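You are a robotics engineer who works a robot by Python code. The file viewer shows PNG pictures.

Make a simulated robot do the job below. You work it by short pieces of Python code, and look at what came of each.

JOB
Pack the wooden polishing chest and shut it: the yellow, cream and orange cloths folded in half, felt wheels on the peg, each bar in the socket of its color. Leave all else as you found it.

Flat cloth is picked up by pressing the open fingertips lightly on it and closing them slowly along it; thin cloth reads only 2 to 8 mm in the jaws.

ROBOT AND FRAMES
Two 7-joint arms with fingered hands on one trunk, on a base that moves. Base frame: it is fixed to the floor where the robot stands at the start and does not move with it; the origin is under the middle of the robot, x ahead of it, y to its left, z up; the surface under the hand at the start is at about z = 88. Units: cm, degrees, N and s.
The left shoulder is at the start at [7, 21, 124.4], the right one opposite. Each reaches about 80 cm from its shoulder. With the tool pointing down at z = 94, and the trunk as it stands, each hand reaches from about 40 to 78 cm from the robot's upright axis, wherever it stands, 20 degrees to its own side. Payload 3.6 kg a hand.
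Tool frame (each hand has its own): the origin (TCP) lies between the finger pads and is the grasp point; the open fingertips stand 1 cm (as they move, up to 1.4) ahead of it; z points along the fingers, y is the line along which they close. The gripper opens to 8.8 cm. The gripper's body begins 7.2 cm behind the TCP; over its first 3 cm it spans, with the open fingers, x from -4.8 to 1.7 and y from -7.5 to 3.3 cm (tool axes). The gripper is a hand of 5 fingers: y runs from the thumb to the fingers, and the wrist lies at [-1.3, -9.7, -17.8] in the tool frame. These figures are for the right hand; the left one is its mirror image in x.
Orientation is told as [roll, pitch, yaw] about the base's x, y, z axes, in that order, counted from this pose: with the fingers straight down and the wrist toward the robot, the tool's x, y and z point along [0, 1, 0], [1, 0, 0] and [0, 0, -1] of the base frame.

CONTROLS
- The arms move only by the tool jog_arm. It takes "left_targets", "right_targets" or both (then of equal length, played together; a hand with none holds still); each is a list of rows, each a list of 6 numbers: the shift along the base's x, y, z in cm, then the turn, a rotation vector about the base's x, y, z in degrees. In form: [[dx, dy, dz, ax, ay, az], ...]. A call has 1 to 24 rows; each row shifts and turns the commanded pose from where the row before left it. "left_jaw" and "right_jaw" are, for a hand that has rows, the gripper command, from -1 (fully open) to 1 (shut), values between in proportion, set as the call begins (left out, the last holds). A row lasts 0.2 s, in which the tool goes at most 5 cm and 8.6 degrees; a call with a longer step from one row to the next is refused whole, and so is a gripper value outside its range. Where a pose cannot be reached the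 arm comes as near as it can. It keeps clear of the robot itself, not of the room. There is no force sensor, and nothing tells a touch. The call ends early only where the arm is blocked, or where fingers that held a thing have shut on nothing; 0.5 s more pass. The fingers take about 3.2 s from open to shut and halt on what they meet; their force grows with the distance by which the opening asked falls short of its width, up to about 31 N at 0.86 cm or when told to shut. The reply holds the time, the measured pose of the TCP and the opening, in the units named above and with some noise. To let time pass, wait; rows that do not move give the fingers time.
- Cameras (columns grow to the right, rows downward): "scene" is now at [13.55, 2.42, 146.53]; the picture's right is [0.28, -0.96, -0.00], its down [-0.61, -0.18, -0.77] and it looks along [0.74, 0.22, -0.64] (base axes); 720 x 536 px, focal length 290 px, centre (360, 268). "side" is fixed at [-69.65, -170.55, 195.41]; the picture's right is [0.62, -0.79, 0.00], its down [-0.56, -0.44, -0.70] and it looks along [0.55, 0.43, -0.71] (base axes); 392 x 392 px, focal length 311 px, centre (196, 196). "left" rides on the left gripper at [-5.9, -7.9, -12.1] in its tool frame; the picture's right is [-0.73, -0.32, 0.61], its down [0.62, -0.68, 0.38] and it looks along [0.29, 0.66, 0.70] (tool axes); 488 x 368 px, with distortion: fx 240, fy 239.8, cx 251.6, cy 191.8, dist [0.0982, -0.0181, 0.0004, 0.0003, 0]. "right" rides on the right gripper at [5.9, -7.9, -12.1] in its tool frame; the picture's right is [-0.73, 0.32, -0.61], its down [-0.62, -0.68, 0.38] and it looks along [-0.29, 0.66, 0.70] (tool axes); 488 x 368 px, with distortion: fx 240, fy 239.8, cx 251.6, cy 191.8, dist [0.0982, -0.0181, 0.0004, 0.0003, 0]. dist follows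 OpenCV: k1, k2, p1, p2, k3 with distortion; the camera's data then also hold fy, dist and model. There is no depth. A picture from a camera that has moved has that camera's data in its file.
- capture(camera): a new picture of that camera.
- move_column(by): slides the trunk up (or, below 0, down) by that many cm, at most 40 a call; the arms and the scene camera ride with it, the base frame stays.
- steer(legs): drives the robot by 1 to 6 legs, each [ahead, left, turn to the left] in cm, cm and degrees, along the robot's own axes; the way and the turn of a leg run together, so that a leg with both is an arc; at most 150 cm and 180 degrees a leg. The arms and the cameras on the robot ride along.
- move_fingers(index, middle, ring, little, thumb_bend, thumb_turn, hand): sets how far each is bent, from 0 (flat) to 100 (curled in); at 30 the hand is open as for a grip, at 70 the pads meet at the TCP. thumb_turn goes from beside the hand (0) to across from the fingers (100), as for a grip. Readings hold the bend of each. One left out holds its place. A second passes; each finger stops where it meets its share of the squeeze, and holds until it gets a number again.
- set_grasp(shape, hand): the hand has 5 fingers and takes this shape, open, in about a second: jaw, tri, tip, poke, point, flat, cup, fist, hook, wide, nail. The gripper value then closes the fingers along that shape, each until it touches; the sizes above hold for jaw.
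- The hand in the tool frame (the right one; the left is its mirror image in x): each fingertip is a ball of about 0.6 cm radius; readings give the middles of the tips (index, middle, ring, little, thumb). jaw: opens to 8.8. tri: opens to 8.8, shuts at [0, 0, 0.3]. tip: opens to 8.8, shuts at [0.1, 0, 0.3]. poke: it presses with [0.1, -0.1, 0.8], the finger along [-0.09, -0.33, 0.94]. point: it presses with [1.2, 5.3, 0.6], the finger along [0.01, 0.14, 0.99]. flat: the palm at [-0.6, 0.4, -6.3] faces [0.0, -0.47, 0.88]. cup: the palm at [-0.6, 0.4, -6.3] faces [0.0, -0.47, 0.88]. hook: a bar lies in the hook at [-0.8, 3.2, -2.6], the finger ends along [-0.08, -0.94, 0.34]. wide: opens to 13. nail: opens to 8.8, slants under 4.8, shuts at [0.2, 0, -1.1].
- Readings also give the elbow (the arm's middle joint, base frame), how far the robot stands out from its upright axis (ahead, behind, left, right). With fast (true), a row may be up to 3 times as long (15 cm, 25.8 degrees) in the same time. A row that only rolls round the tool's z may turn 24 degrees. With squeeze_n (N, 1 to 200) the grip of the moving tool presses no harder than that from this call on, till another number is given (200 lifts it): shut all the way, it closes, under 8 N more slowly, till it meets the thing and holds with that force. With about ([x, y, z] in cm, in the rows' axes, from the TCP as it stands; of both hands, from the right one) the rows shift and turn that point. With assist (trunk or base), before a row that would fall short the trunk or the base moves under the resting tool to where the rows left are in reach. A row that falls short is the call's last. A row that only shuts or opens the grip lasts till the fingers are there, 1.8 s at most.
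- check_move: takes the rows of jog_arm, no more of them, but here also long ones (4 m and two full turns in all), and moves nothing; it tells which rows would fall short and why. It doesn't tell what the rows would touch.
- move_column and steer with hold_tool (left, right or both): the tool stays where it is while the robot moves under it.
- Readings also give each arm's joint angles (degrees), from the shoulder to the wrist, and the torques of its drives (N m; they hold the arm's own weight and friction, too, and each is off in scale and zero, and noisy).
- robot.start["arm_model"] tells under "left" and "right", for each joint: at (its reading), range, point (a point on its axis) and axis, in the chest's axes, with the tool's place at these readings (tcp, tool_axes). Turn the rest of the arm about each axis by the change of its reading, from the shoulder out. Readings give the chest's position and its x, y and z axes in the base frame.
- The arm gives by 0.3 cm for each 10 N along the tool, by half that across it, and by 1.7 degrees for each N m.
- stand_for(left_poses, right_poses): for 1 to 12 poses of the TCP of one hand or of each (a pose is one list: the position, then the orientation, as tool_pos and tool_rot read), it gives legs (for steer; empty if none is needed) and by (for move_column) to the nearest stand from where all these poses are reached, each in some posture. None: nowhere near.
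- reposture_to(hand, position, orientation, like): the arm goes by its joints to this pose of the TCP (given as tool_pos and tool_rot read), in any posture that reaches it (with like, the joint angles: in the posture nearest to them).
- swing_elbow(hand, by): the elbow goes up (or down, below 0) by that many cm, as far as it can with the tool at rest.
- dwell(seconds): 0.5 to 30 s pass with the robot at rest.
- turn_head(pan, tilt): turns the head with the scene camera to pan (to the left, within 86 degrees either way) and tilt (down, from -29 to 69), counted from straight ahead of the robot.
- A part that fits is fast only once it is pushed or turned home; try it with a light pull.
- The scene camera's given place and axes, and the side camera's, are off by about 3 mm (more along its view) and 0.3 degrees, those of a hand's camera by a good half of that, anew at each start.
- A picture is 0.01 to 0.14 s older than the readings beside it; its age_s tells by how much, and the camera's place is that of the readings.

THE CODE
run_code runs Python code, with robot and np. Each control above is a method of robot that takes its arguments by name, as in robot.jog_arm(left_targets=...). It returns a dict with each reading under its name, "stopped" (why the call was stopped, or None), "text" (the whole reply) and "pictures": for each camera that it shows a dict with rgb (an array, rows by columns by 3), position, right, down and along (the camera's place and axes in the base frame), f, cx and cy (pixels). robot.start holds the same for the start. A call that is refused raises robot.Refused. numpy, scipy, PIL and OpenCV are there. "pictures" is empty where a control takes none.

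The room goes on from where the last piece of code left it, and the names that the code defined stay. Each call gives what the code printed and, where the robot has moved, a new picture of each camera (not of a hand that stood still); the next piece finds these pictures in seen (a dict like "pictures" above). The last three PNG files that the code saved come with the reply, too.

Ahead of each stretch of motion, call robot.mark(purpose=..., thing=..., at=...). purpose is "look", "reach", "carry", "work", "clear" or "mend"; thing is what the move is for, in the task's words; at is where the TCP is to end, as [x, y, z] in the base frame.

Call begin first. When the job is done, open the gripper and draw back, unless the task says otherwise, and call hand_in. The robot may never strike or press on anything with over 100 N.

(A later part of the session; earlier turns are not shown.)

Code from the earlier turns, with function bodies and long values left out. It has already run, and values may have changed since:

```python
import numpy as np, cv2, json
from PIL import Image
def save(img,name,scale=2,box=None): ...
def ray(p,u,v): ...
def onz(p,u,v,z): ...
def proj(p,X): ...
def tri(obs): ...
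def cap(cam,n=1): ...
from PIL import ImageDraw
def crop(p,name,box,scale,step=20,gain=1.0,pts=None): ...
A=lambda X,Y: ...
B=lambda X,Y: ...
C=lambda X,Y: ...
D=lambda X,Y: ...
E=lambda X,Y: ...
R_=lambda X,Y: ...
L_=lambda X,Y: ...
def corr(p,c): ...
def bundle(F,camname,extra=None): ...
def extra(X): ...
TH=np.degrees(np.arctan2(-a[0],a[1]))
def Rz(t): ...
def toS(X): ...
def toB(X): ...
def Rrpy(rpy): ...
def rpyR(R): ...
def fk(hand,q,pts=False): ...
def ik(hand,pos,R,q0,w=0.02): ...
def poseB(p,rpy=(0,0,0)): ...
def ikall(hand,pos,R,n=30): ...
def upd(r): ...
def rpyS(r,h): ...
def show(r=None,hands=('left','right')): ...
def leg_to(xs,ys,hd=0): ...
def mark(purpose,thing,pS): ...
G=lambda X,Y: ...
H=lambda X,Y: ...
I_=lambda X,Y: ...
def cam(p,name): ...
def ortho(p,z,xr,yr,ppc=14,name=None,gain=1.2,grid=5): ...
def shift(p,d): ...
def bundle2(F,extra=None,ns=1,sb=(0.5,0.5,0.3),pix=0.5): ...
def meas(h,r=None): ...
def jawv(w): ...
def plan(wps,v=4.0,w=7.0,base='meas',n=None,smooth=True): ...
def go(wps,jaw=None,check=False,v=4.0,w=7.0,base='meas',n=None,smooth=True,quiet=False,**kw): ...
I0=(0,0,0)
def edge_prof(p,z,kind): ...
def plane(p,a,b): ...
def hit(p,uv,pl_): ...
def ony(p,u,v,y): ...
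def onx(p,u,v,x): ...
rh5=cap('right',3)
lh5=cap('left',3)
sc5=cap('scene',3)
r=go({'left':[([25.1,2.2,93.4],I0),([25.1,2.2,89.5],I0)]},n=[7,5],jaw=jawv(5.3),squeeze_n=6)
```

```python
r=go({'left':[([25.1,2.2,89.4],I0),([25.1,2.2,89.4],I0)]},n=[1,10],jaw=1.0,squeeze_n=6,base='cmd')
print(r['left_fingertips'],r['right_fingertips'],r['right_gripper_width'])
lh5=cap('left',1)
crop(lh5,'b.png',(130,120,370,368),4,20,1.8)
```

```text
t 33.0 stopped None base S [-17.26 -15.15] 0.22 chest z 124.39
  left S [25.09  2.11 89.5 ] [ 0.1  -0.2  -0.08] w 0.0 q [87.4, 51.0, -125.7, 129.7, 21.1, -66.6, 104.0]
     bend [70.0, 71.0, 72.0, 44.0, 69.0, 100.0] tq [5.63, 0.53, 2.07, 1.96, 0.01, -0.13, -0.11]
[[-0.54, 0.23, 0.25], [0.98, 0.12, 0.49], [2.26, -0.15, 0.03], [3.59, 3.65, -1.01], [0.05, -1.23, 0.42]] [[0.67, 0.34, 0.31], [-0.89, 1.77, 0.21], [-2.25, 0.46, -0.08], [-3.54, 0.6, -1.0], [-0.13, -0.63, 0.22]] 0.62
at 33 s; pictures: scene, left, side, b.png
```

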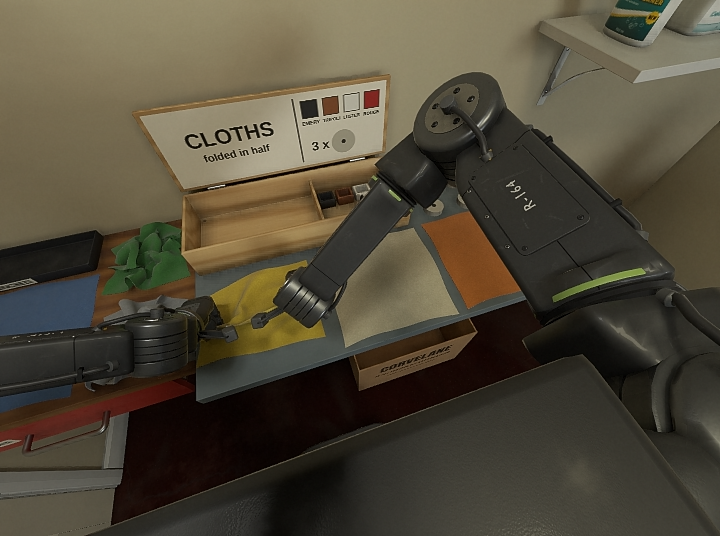

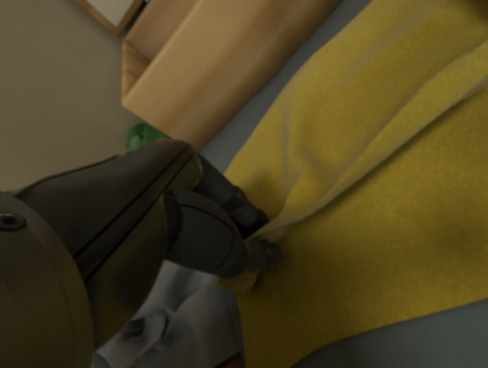

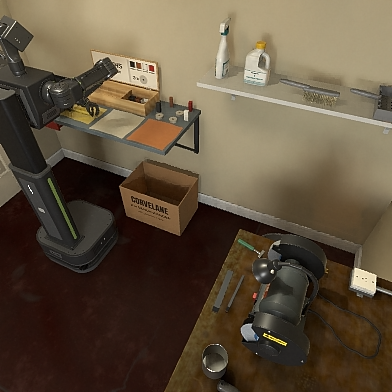

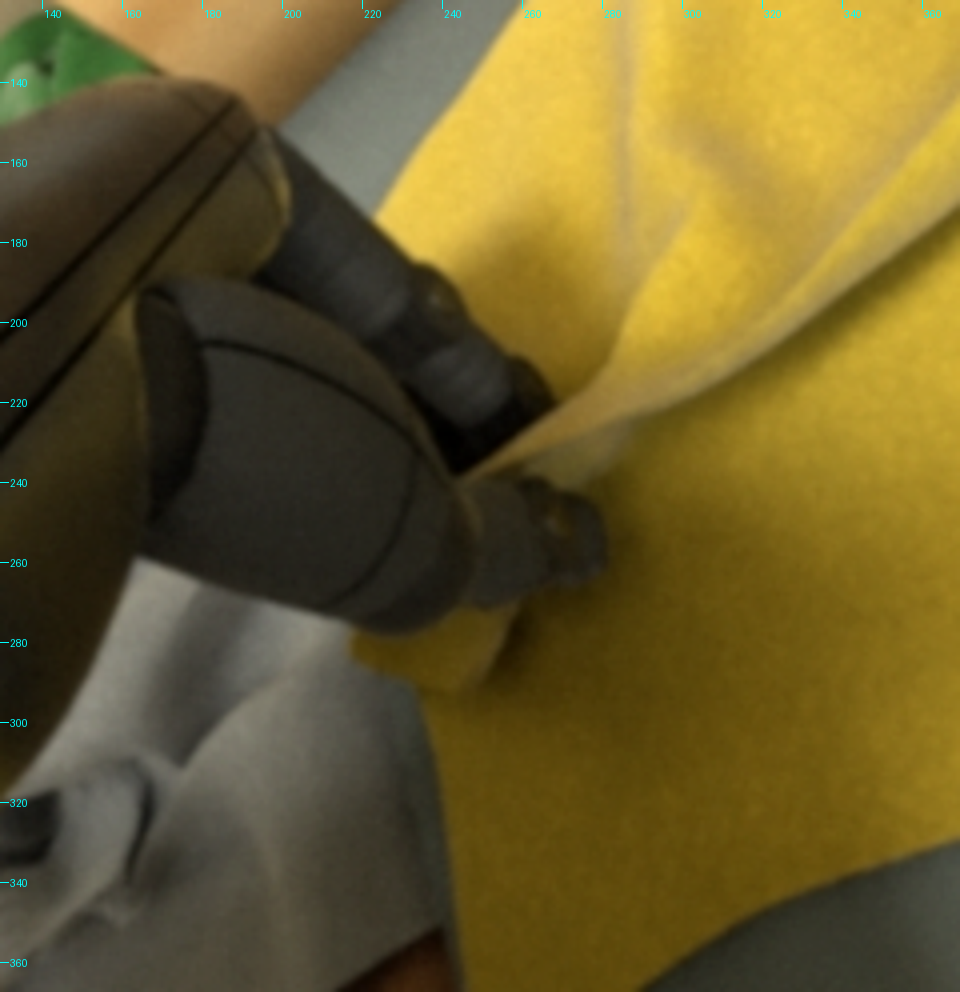

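```python
mark('work','yellow cloth',[26.1,-14.9,103])
r=go({'left':[([25.3,2.2,91],I0),([26.4,2.2,103],I0)],'right':[([26.1,-14.9,91],I0),([26.1,-14.9,103],I0)]},n=[3,7],base='cmd')
print(r['left_fingertips'],r['right_fingertips'])
```

```text
t 35.8 stopped None base S [-17.26 -15.15] 0.22 chest z 124.3
  left S [ 26.3    2.15 103.04] [ 0.1  -0.1  -0.08] w 0.0 q [108.3, 56.7, -118.1, 137.9, 48.4, -71.0, 91.1]
     bend [70.0, 71.0, 72.0, 44.0, 69.0, 100.0] tq [6.33, -1.57, 3.83, 0.03, -0.47, -0.03, -0.05]
  right S [ 26.05 -14.89 103.05] [0.3  0.   0.12] w 0.59 q [117.0, 13.8, -121.7, 124.3, -119.2, 68.6, -60.9]
     bend [70.0, 61.0, 71.0, 70.0, 69.0, 100.0] tq [10.33, 1.65, 4.89, -1.46, -0.34, 0.21, -0.03]
[[-0.44, 0.08, 0.33], [1.12, 0.13, 0.48], [2.31, -0.21, 0.07], [3.59, 3.65, -1.01], [0.05, -1.23, 0.42]] [[0.67, 0.34, 0.31], [-0.89, 1.77, 0.21], [-2.25, 0.46, -0.08], [-3.54, 0.6, -1.0], [-0.13, -0.63, 0.22]]
at 36 s; pictures: scene, right, left, side
```

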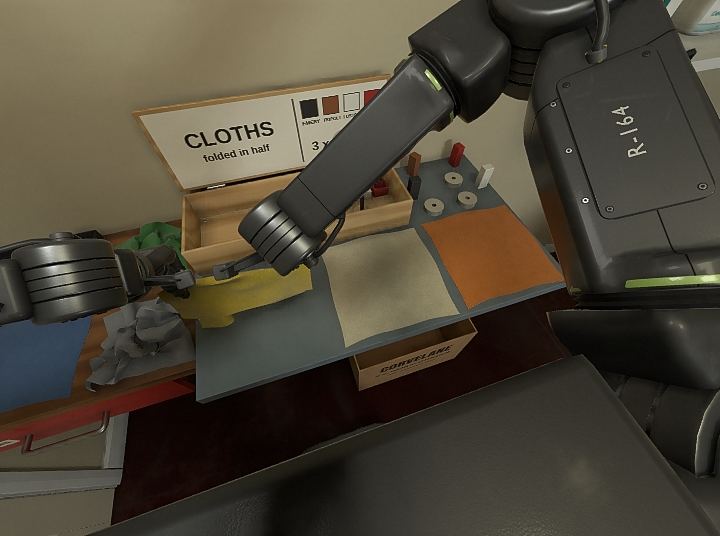

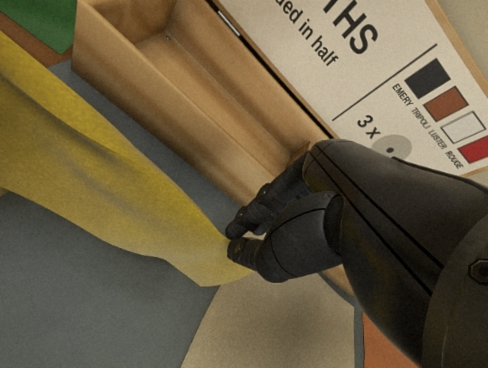

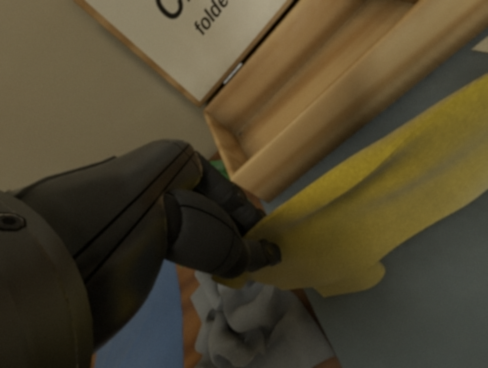

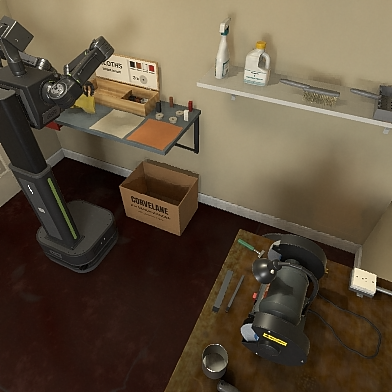

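```python
def front(p,x,yr,zr,ppc=28,name=None,gain=1.5,grid=2):
    zs=np.arange(zr[1],zr[0],-1/ppc)-0.5/ppc; ys=np.arange(yr[1],yr[0],-1/ppc)-0.5/ppc
    Y,Z=np.meshgrid(ys,zs); Pw=(Rz(TH)@np.stack([np.full(Y.size,x),Y.ravel(),Z.ravel()])).T
    uv=proj(p,Pw).astype(np.float32)-0.5
    im=cv2.remap(p['rgb'],uv[:,0].reshape(Y.shape),uv[:,1].reshape(Y.shape),cv2.INTER_CUBIC)
    I=Image.fromarray(np.clip(im*float(gain),0,255).astype(np.uint8)); d=ImageDraw.Draw(I,'RGBA')
    for z in np.arange(np.ceil(zr[0]/grid)*grid,zr[1],grid):
        d.line([0,(zr[1]-z)*ppc,I.width,(zr[1]-z)*ppc],fill=(0,255,255,60)); d.text((2,(zr[1]-z)*ppc),'%g'%z,fill=(0,255,255))
    for y in np.arange(np.ceil(yr[0]/grid)*grid,yr[1],grid):
        d.line([(yr[1]-y)*ppc,0,(yr[1]-y)*ppc,I.height],fill=(0,255,255,60)); d.text(((yr[1]-y)*ppc+2,2),'%g'%y,fill=(0,255,255))
    if name: I.save(name)
    return I
def stack(ims,name,horiz=False):
    if horiz:
        W=sum(i.width for i in ims);Hh=max(i.height for i in ims);o=Image.new('RGB',(W,Hh));x=0
        for i in ims:o.paste(i,(x,0));x+=i.width
    else:
        W=max(i.width for i in ims);Hh=sum(i.height for i in ims);o=Image.new('RGB',(W,Hh));y=0
        for i in ims:o.paste(i,(0,y));y+=i.height
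    o.save(name)
rh6=cap('right',2); lh6=cap('left',2); sc6=cap('scene',2); sd6=cap('side',3)
stack([front(cam(p,n),26,(-22,10),(86,107),22) for p,n in ((sc6,'scene'),(lh6,'left'),(rh6,'right'))],'a.png')
crop(sd6,'b.png',(50,60,130,140),12,10,1.3)
crop(sc6,'c.png',(140,230,340,350),6,10,1.5)
```

```text
at 38 s; pictures: a.png, b.png, c.png
```

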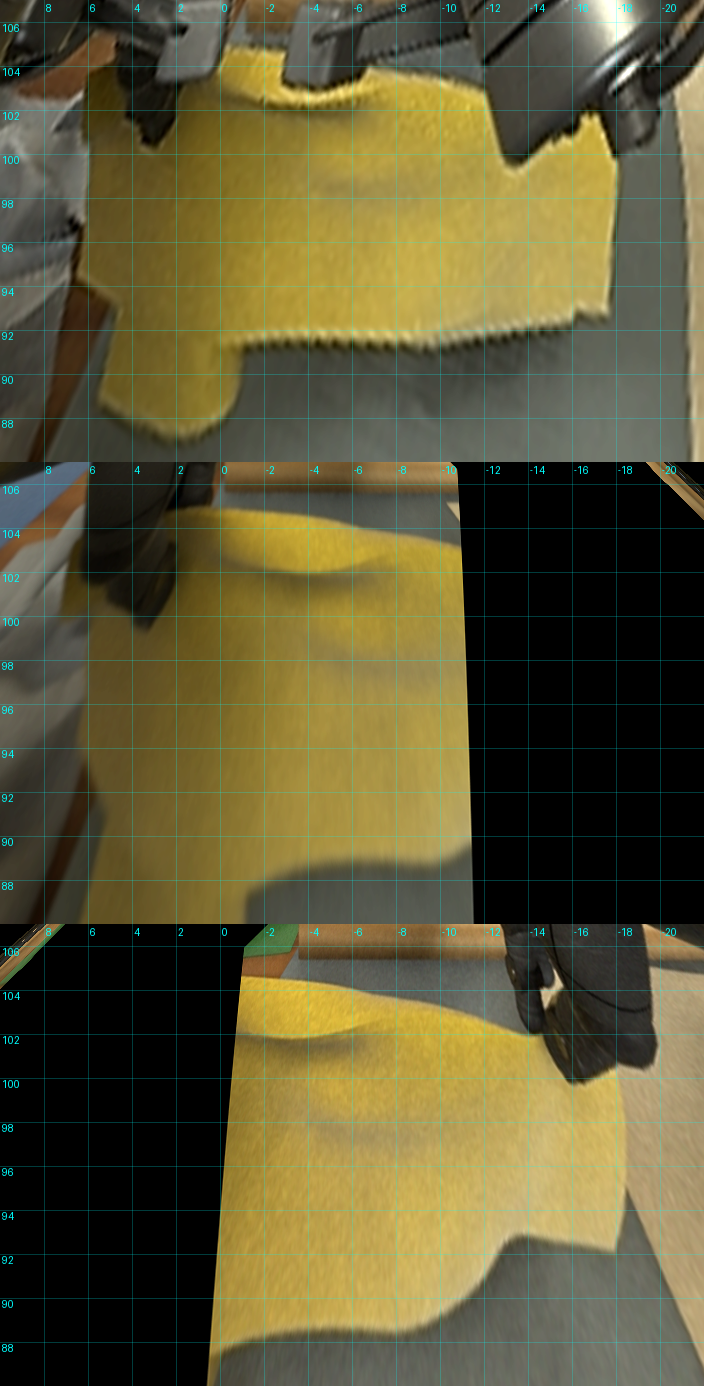

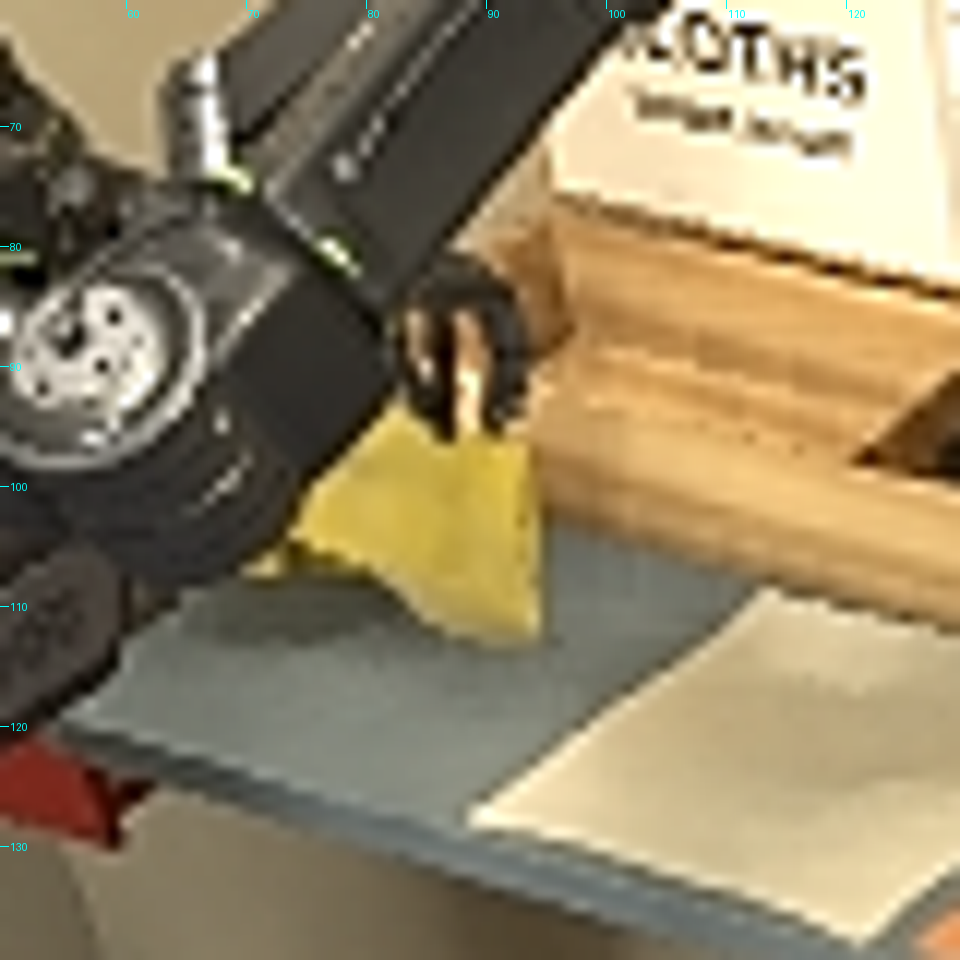

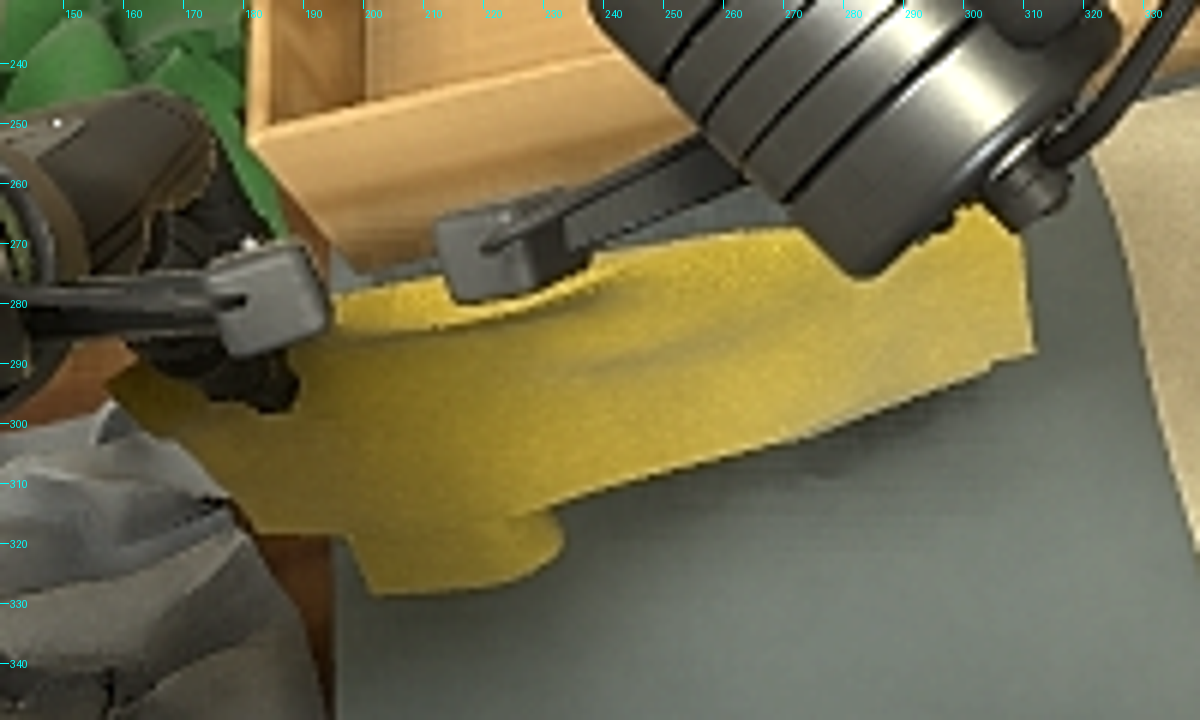

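```python
crop(lh6,'a.png',(180,130,488,340),4,10,2.0)
crop(rh6,'b.png',(0,20,300,320),4,10,1.7)
ps=cam(sc6,'scene');pl=cam(lh6,'left');pr=cam(rh6,'right');pd=cam(sd6,'side')
for n,o in {'lobe corner':[(ps,201.5,328.7),(pl,324,297),(pd,50+245/12,60+572/12)],'lobe right':[(ps,233.5,320),(pl,385,272)],'NR corner':[(ps,312,288),(pr,201,287),(pd,50+540/12,60+640/12)],'NL corner':[(ps,182,318),(pl,290,290)]}.items():
    X,e=tri(o); print(n,toS(X),e)
```

```text
lobe corner [25.76  4.77 89.62] [array([ 2.9, -1.2]), array([-2.4, -6.8]), array([-1.6,  0.3])]
lobe right [23.66 -1.73 92.97] [array([-0.7,  0.6]), array([ 0.7, -2. ])]
NR corner [ 25.88 -17.71  91.91] [array([1.5, 3.1]), array([-3.2, -1.7]), array([ 0.7, -1. ])]
NL corner [25.19  5.49 96.03] [array([ 2.5, -0.4]), array([-4. ,  2.5])]
at 38 s; pictures: a.png, b.png
```

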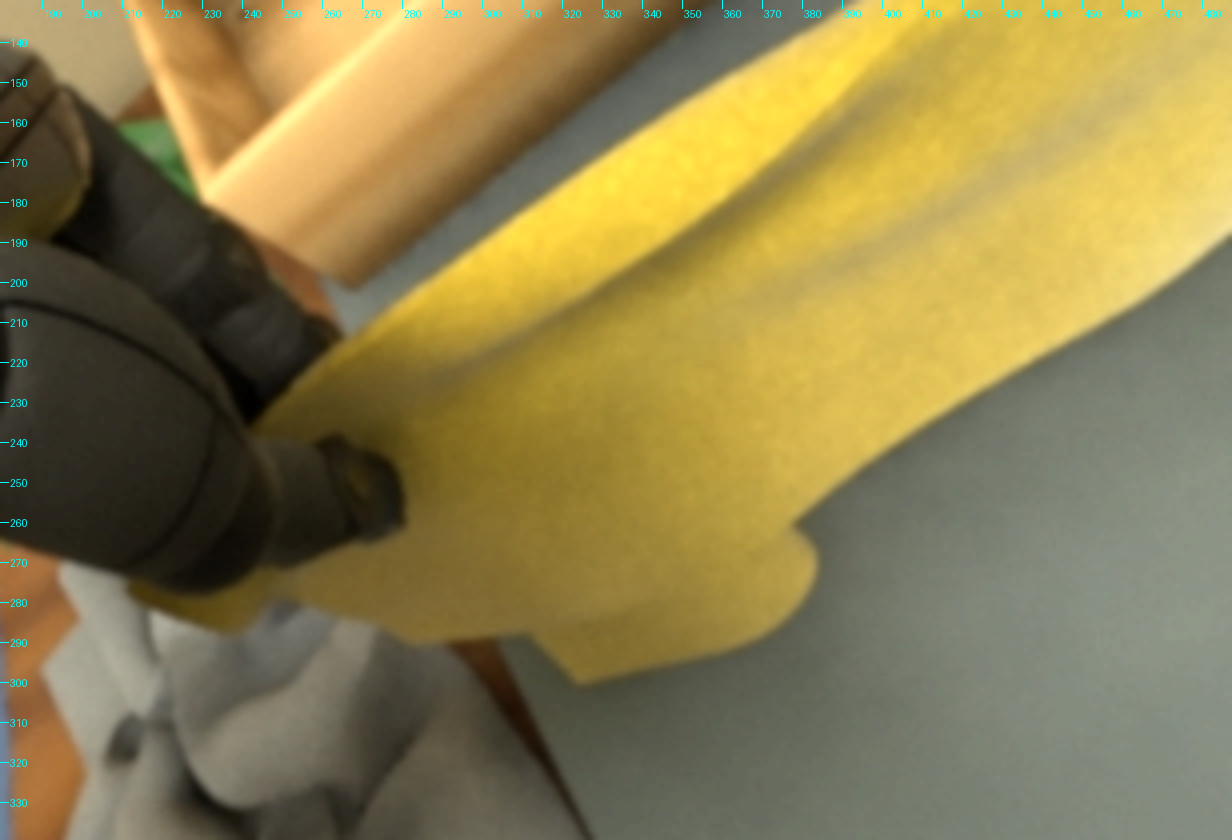

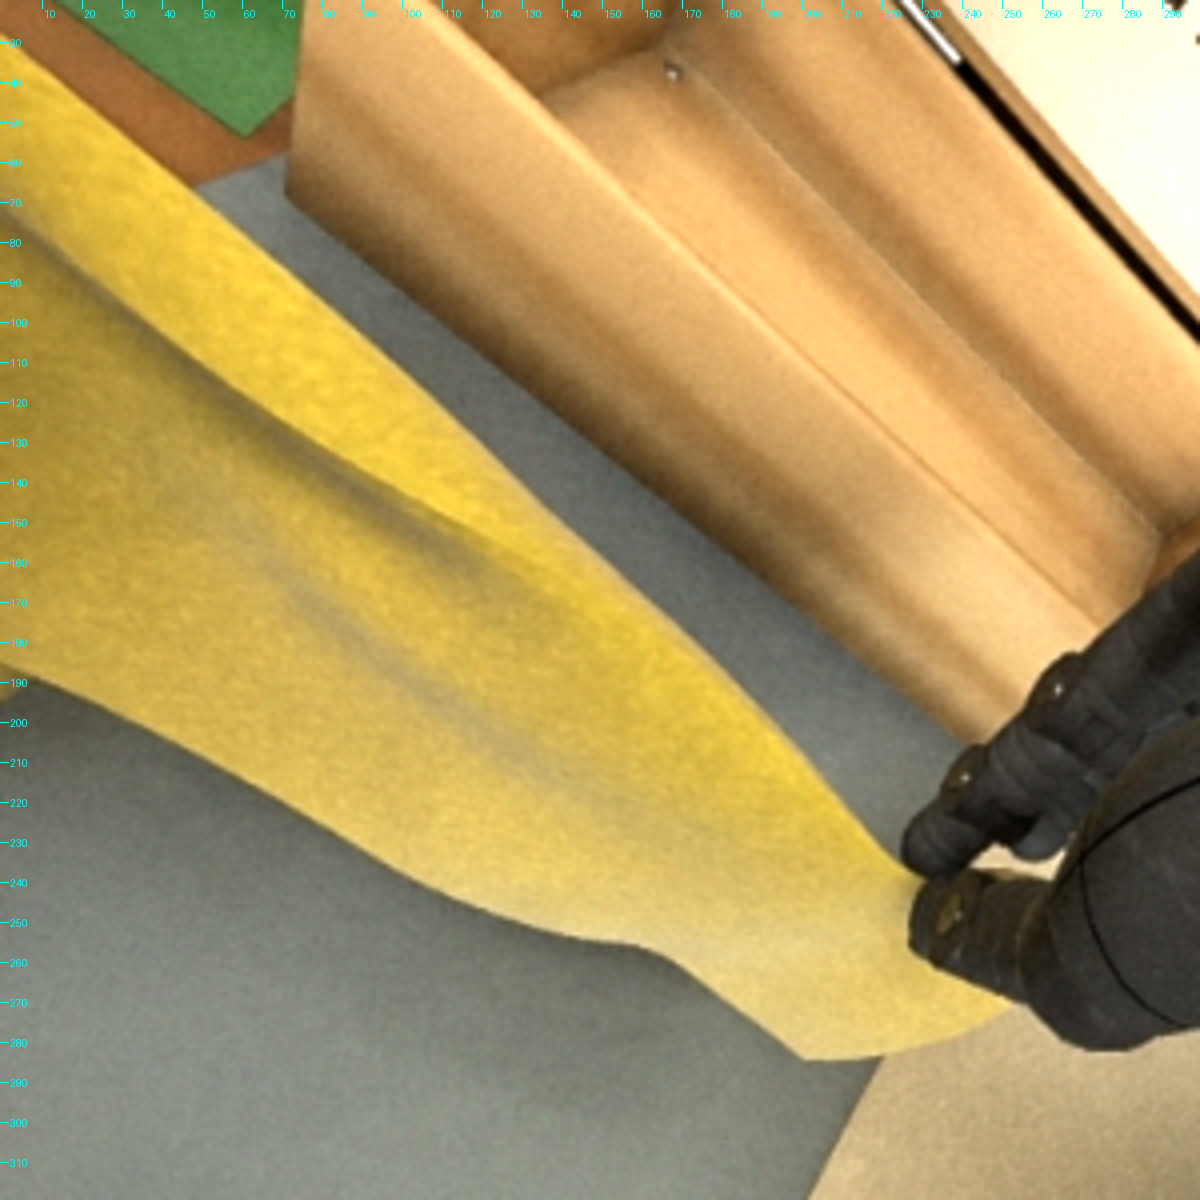

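```python
for i in range(4): _=cap('side',1)
rh6=cap('right',2); lh6=cap('left',2); sc6=cap('scene',2); sd6=cap('side',3)
crop(lh6,'a.png',(180,130,488,340),4,10,2.0)
crop(sd6,'b.png',(55,80,110,125),20,5,1.3)
crop(sc6,'c.png',(140,230,340,350),6,10,1.5)
```

```text
at 38 s; pictures: a.png, b.png, c.png
```

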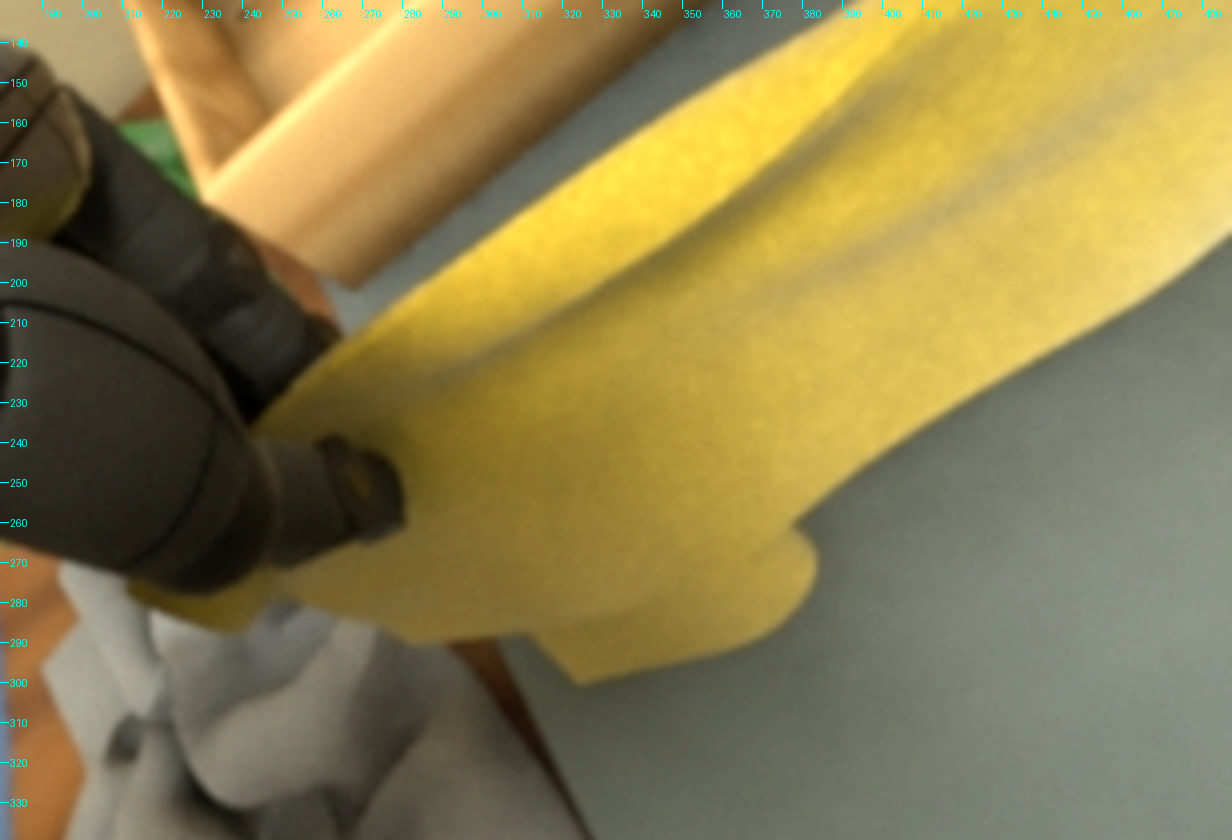

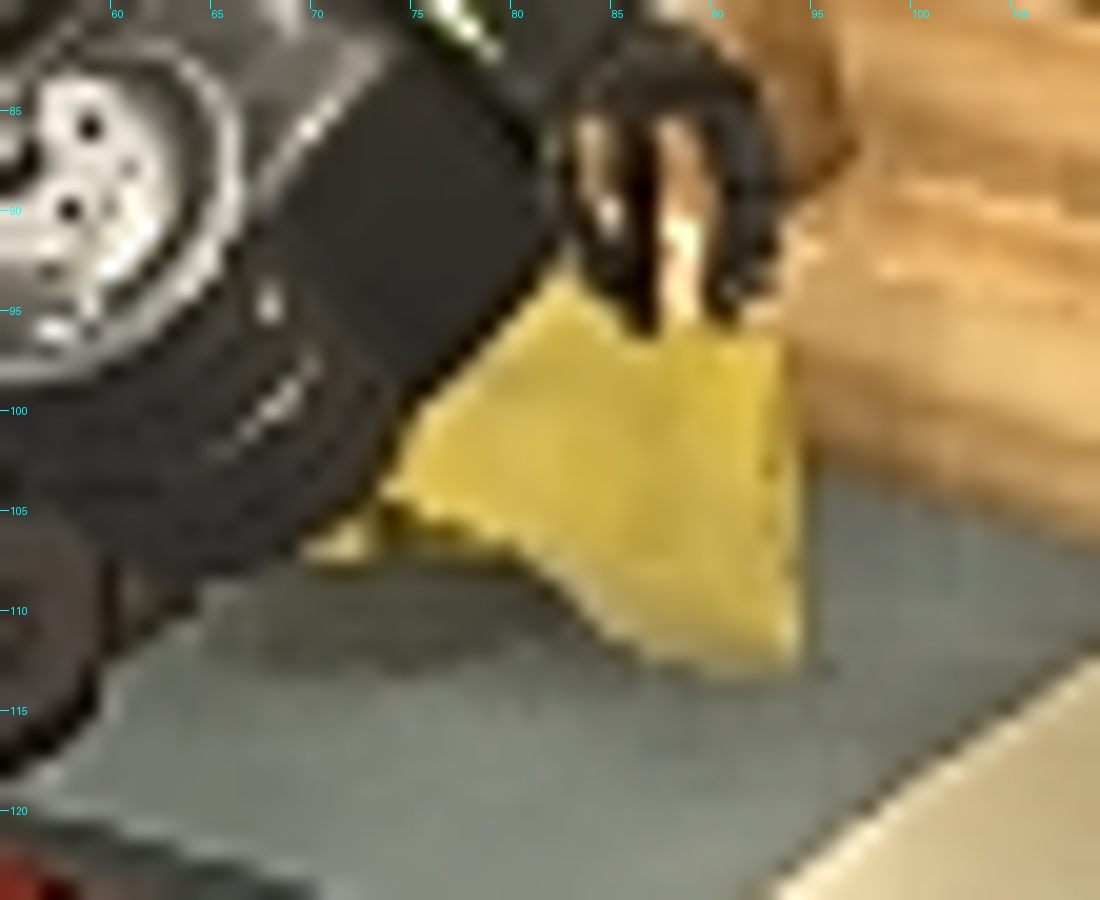

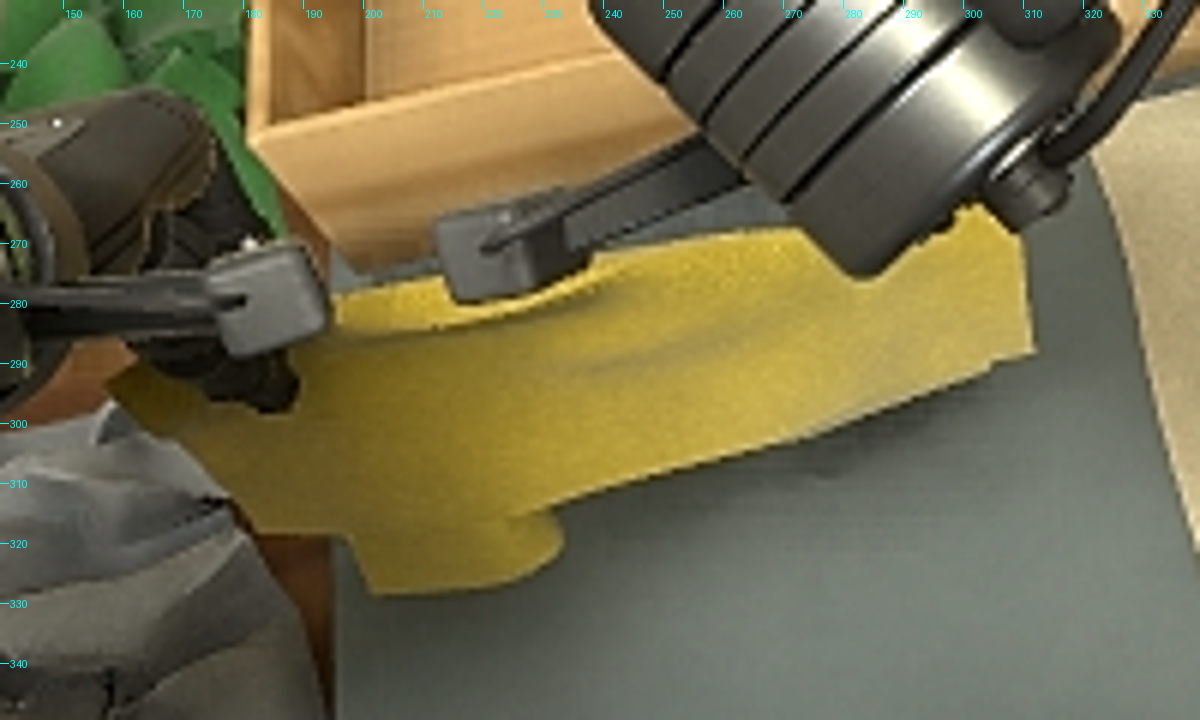

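```python
for n,o in {'lobe corner':[(ps,202,329.2),(pl,325.3,301.3),(pd,69.7,107.2)],'lobe right':[(ps,233.8,320),(pl,384.5,272)],'NR corner':[(ps,312.3,288.5),(pr,201,284.7)],'NR side':[(ps,312.3,288.5),(pd,94.4,113)],'NL corner':[(ps,182.3,318.5),(pl,283,291.3)],'loop end':[(ps,157,293),(pl,211.5,277.5)]}.items():
    X,e=tri(o); print(n,toS(X),e)
```

```text
lobe corner [25.18  4.52 90.35] [array([ 2.2, -0.8]), array([-1.6, -7.5]), array([-1.5,  0.3])]
lobe right [23.73 -1.71 92.78] [array([-0.8,  0.7]), array([ 0.9, -2.3])]
NR corner [ 25.75 -17.57  93.12] [array([-0.1,  0.4]), array([ 0.9, -0.5])]
NR side [ 25.85 -17.34  91.87] [array([-0.5,  3.3]), array([ 0.8, -0.7])]
NL corner [25.85  6.36 94.85] [array([ 0.5, -0. ]), array([-0.7,  0.3])]
loop end [ 25.05   5.22 105.  ] [array([0.3, 0.4]), array([-1.1, -0.7])]
at 38 s; pictures: none, as the robot has not moved
```

```python
mark('carry','yellow cloth',[52,-18,91.5])
def both(x,z,yl,yr,dxr=0,dzr=0,o=I0): return ([x,yl,z],o),([x+dxr,yr,z+dzr],o)
def W(lst): return {'left':[a for a,b in lst],'right':[b for a,b in lst]}
wp=W([both(30,109,1.4,-15.7),both(38,111,-0.2,-17.3),both(44.3,108.5,-0.9,-18.0),both(44.5,101.3,-0.9,-18.0)])
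r=go(wp,v=[2.5,2.5,2,1.8])
print(r['left_fingertips'],r['right_fingertips'])
```

```text
t 41.7 stopped None base S [-17.26 -15.15] 0.22 chest z 124.32
  left S [ 44.56  -0.95 101.24] [ 0.1  -0.2  -0.08] w 0.0 q [100.2, 34.9, -113.8, 93.1, 60.2, -54.8, 72.6]
     bend [70.0, 71.0, 72.0, 44.0, 69.0, 100.0] tq [10.29, -0.07, 4.68, -0.41, -0.43, 0.05, -0.02]
  right S [ 44.52 -18.09 101.29] [-0.4  -0.1  -0.18] w 0.59 q [106.5, 14.2, -123.6, 85.2, -112.0, 52.3, -95.1]
     bend [70.0, 61.0, 71.0, 70.0, 69.0, 100.0] tq [13.93, 1.24, 5.29, -1.72, -0.38, 0.0, 0.02]
[[-0.44, 0.08, 0.33], [1.12, 0.13, 0.48], [2.31, -0.21, 0.07], [3.59, 3.65, -1.01], [0.05, -1.23, 0.42]] [[0.67, 0.34, 0.31], [-0.89, 1.77, 0.21], [-2.25, 0.46, -0.08], [-3.54, 0.6, -1.0], [-0.13, -0.63, 0.22]]
at 42 s; pictures: scene, right, left, side
```

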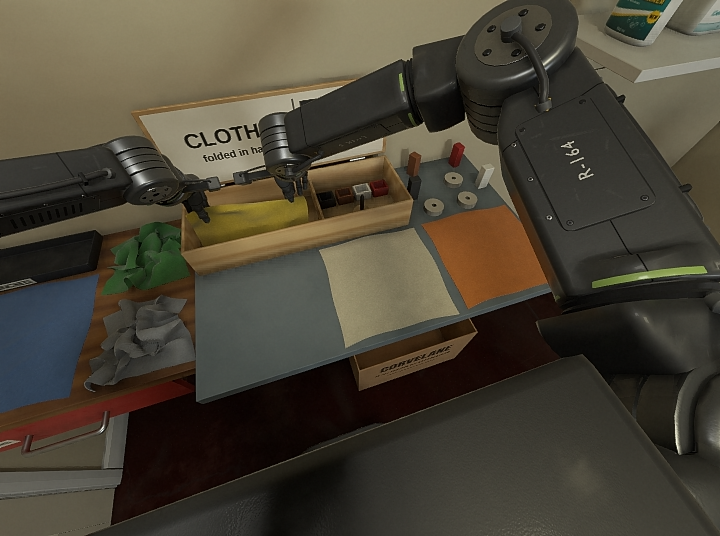

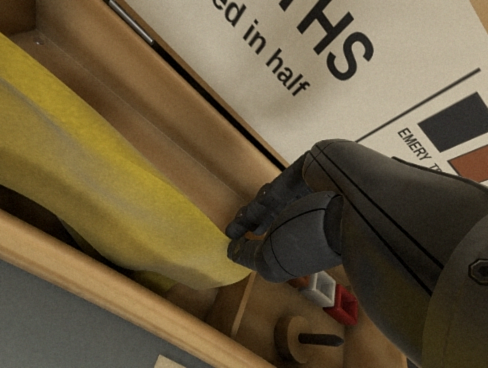

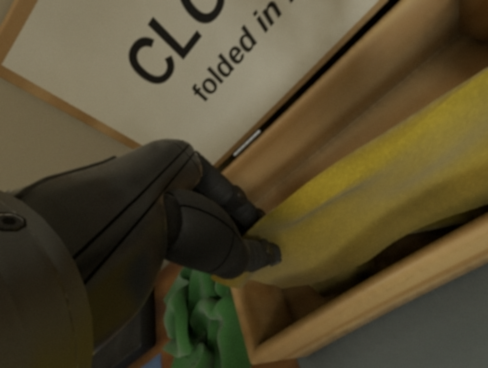

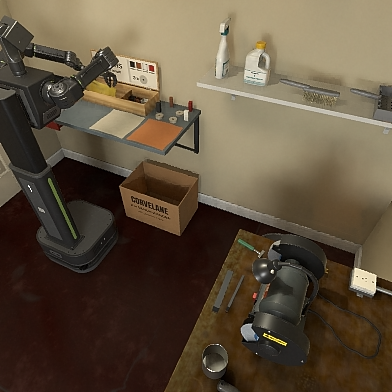

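```python
rh7=cap('right',3); lh7=cap('left',3)
def gam(p,g=0.55):
    q=dict(p); q['rgb']=(255*(p['rgb']/255.)**g).astype(np.uint8); return q
crop(gam(rh7),'a.png',(0,100,300,368),4,20,1.2)
crop(gam(lh7),'b.png',(200,100,488,368),4,20,1.2)
ims=[]
for p,n in ((lh7,'left'),(rh7,'right')):
    _=ortho(gam(cam(p,n)),89,(38,60),(-26,8),28,'t.png',1.2,2); ims.append(Image.open('t.png').copy())
stack(ims,'c.png')
import os; os.remove('t.png')
```

```text
at 43 s; pictures: a.png, b.png, c.png
```

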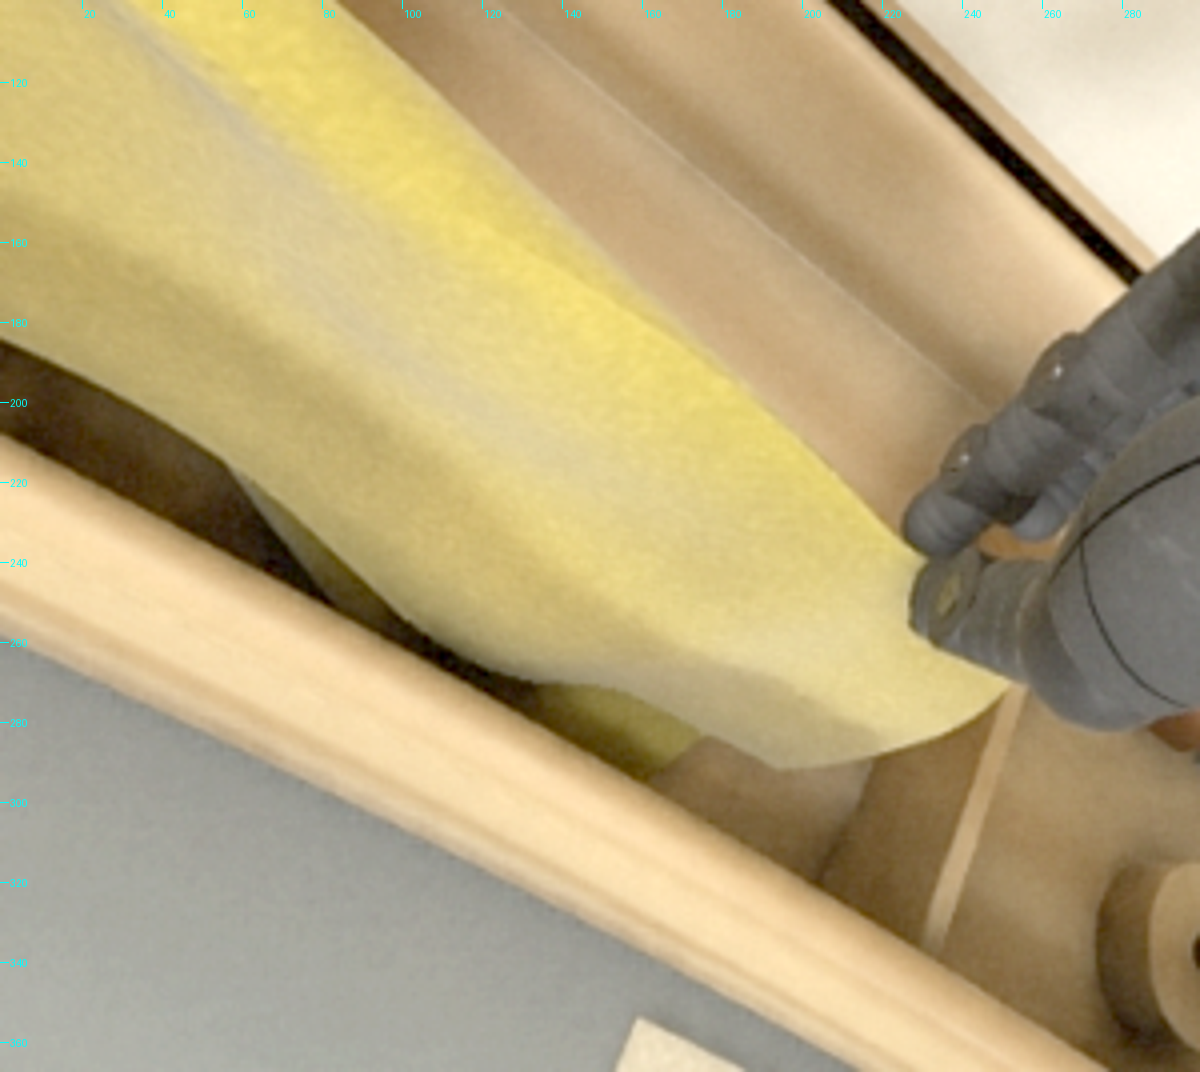

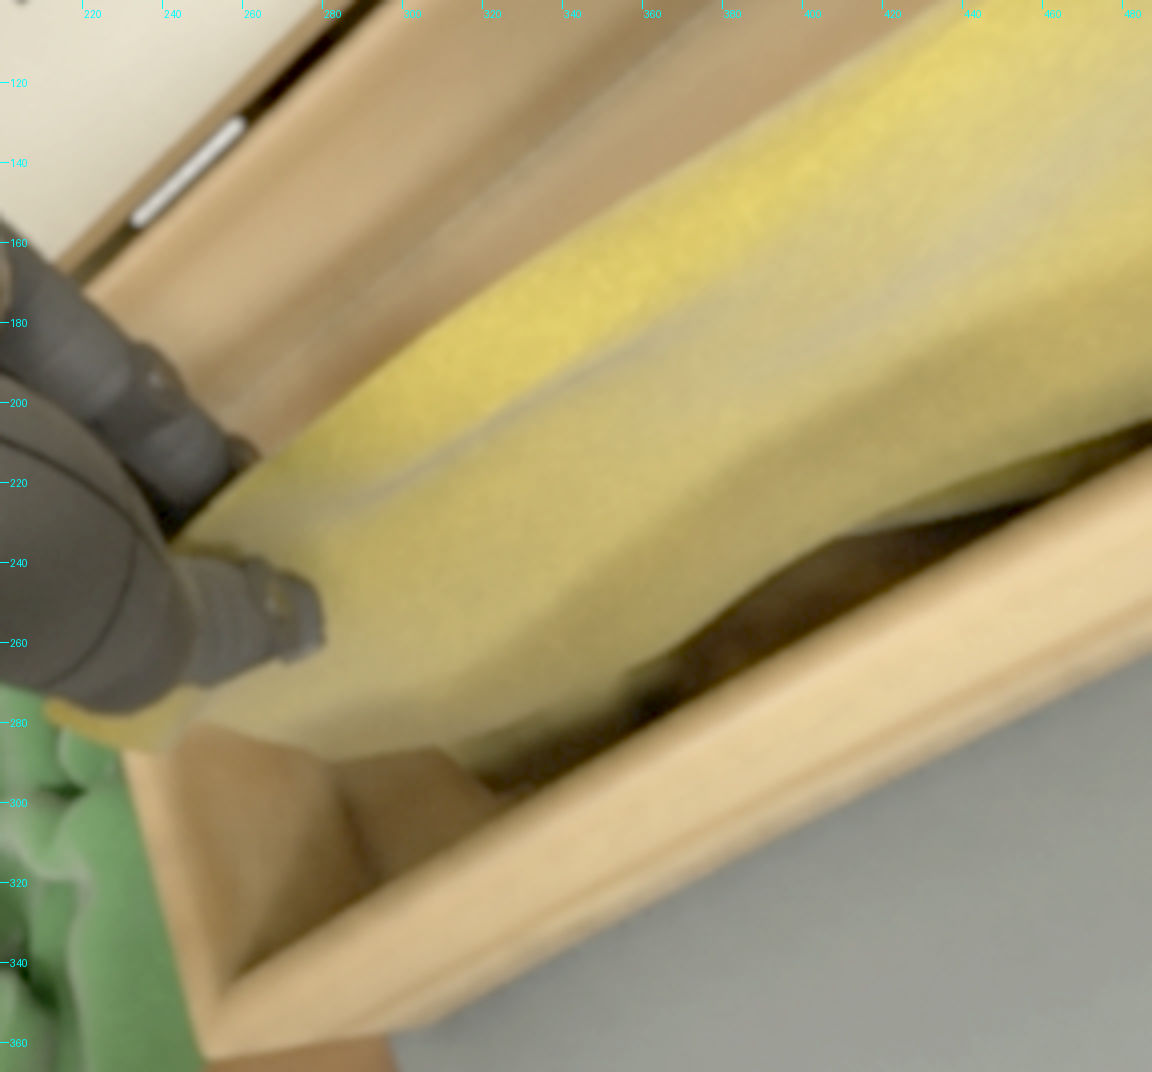

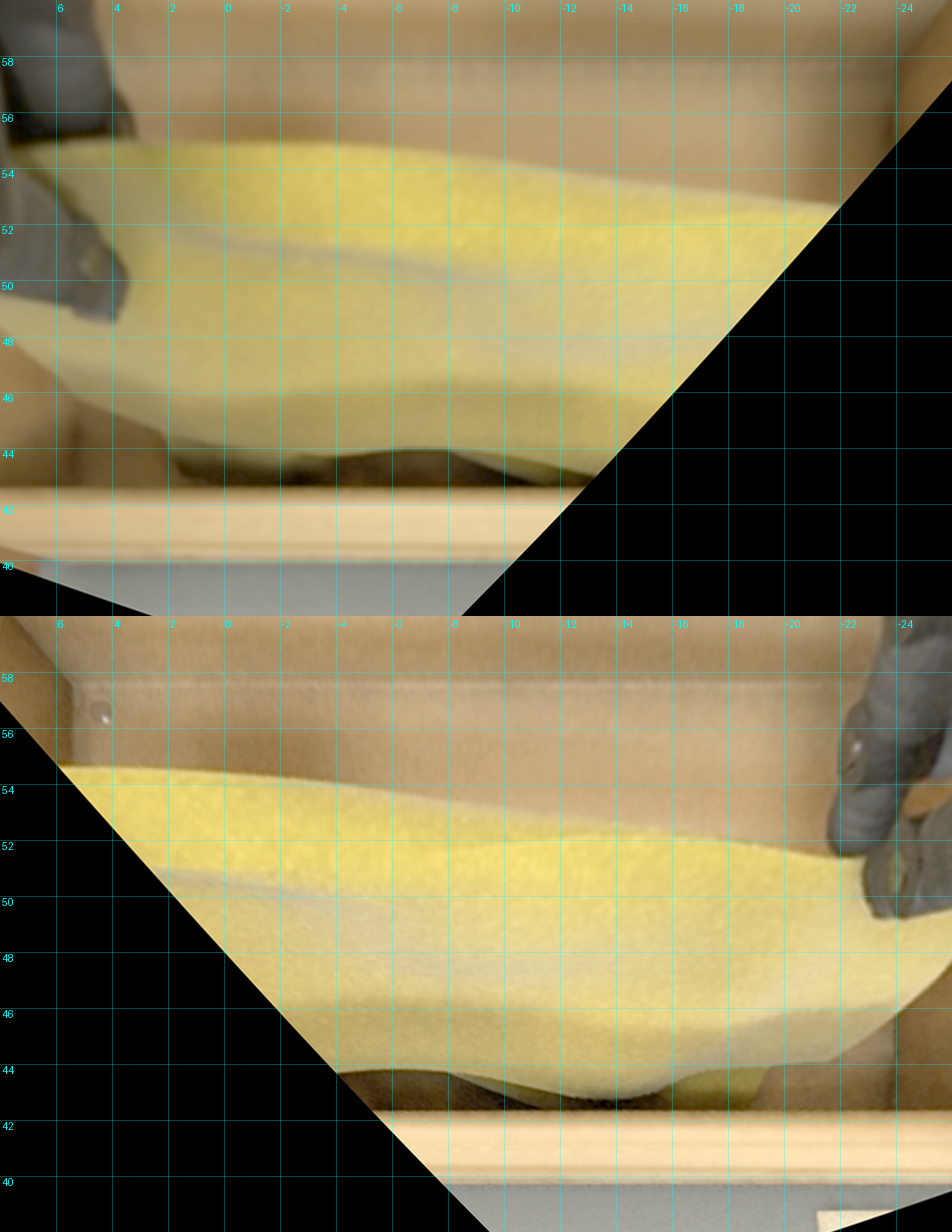

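```python
wp=W([both(44.5,97.4,-0.9,-18.0,0.1,1.0),both(48,94.6,-0.9,-18.0,0.8,0.6),both(51,91.4,-0.9,-18.0,1.3,0)])
r=go(wp,v=[1.4,1.3,1.3])
print(r['left_fingertips'],r['right_fingertips'])
def tops(name,z=89.3,xr=(38,60),yr=(-26,8),cams=('left','right'),n=2,g=0.6,ppc=28):
    ims=[]; out={}
    for c in cams:
        p=cap(c,n); out[c]=p
        _=ortho(gam(cam(p,c),g),z,xr,yr,ppc,name,1.15,2); ims.append(Image.open(name).copy())
    stack(ims,name); return out
v8=tops('c.png')
```

```text
t 46.2 stopped None base S [-17.26 -15.15] 0.22 chest z 124.24
  left S [51.06 -0.87 91.34] [-0.3   0.5  -0.08] w 0.0 q [86.3, 22.8, -114.3, 64.1, 63.1, -41.3, 62.4]
     bend [70.0, 71.0, 72.0, 44.0, 69.0, 100.0] tq [11.43, 0.26, 3.78, -0.48, -0.36, 0.16, 0.02]
  right S [ 52.32 -17.94  91.34] [ 0.    0.1  -0.08] w 0.59 q [84.9, 3.4, -117.1, 47.3, -110.6, 43.3, -116.3]
     bend [70.0, 61.0, 71.0, 70.0, 69.0, 100.0] tq [15.47, 0.36, 3.81, -1.22, -0.35, -0.17, 0.04]
[[-0.44, 0.08, 0.33], [1.12, 0.13, 0.48], [2.31, -0.21, 0.07], [3.59, 3.65, -1.01], [0.05, -1.23, 0.42]] [[0.67, 0.34, 0.31], [-0.89, 1.77, 0.21], [-2.25, 0.46, -0.08], [-3.54, 0.6, -1.0], [-0.13, -0.64, 0.2]]
at 47 s; pictures: scene, right, left, side, c.png
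```

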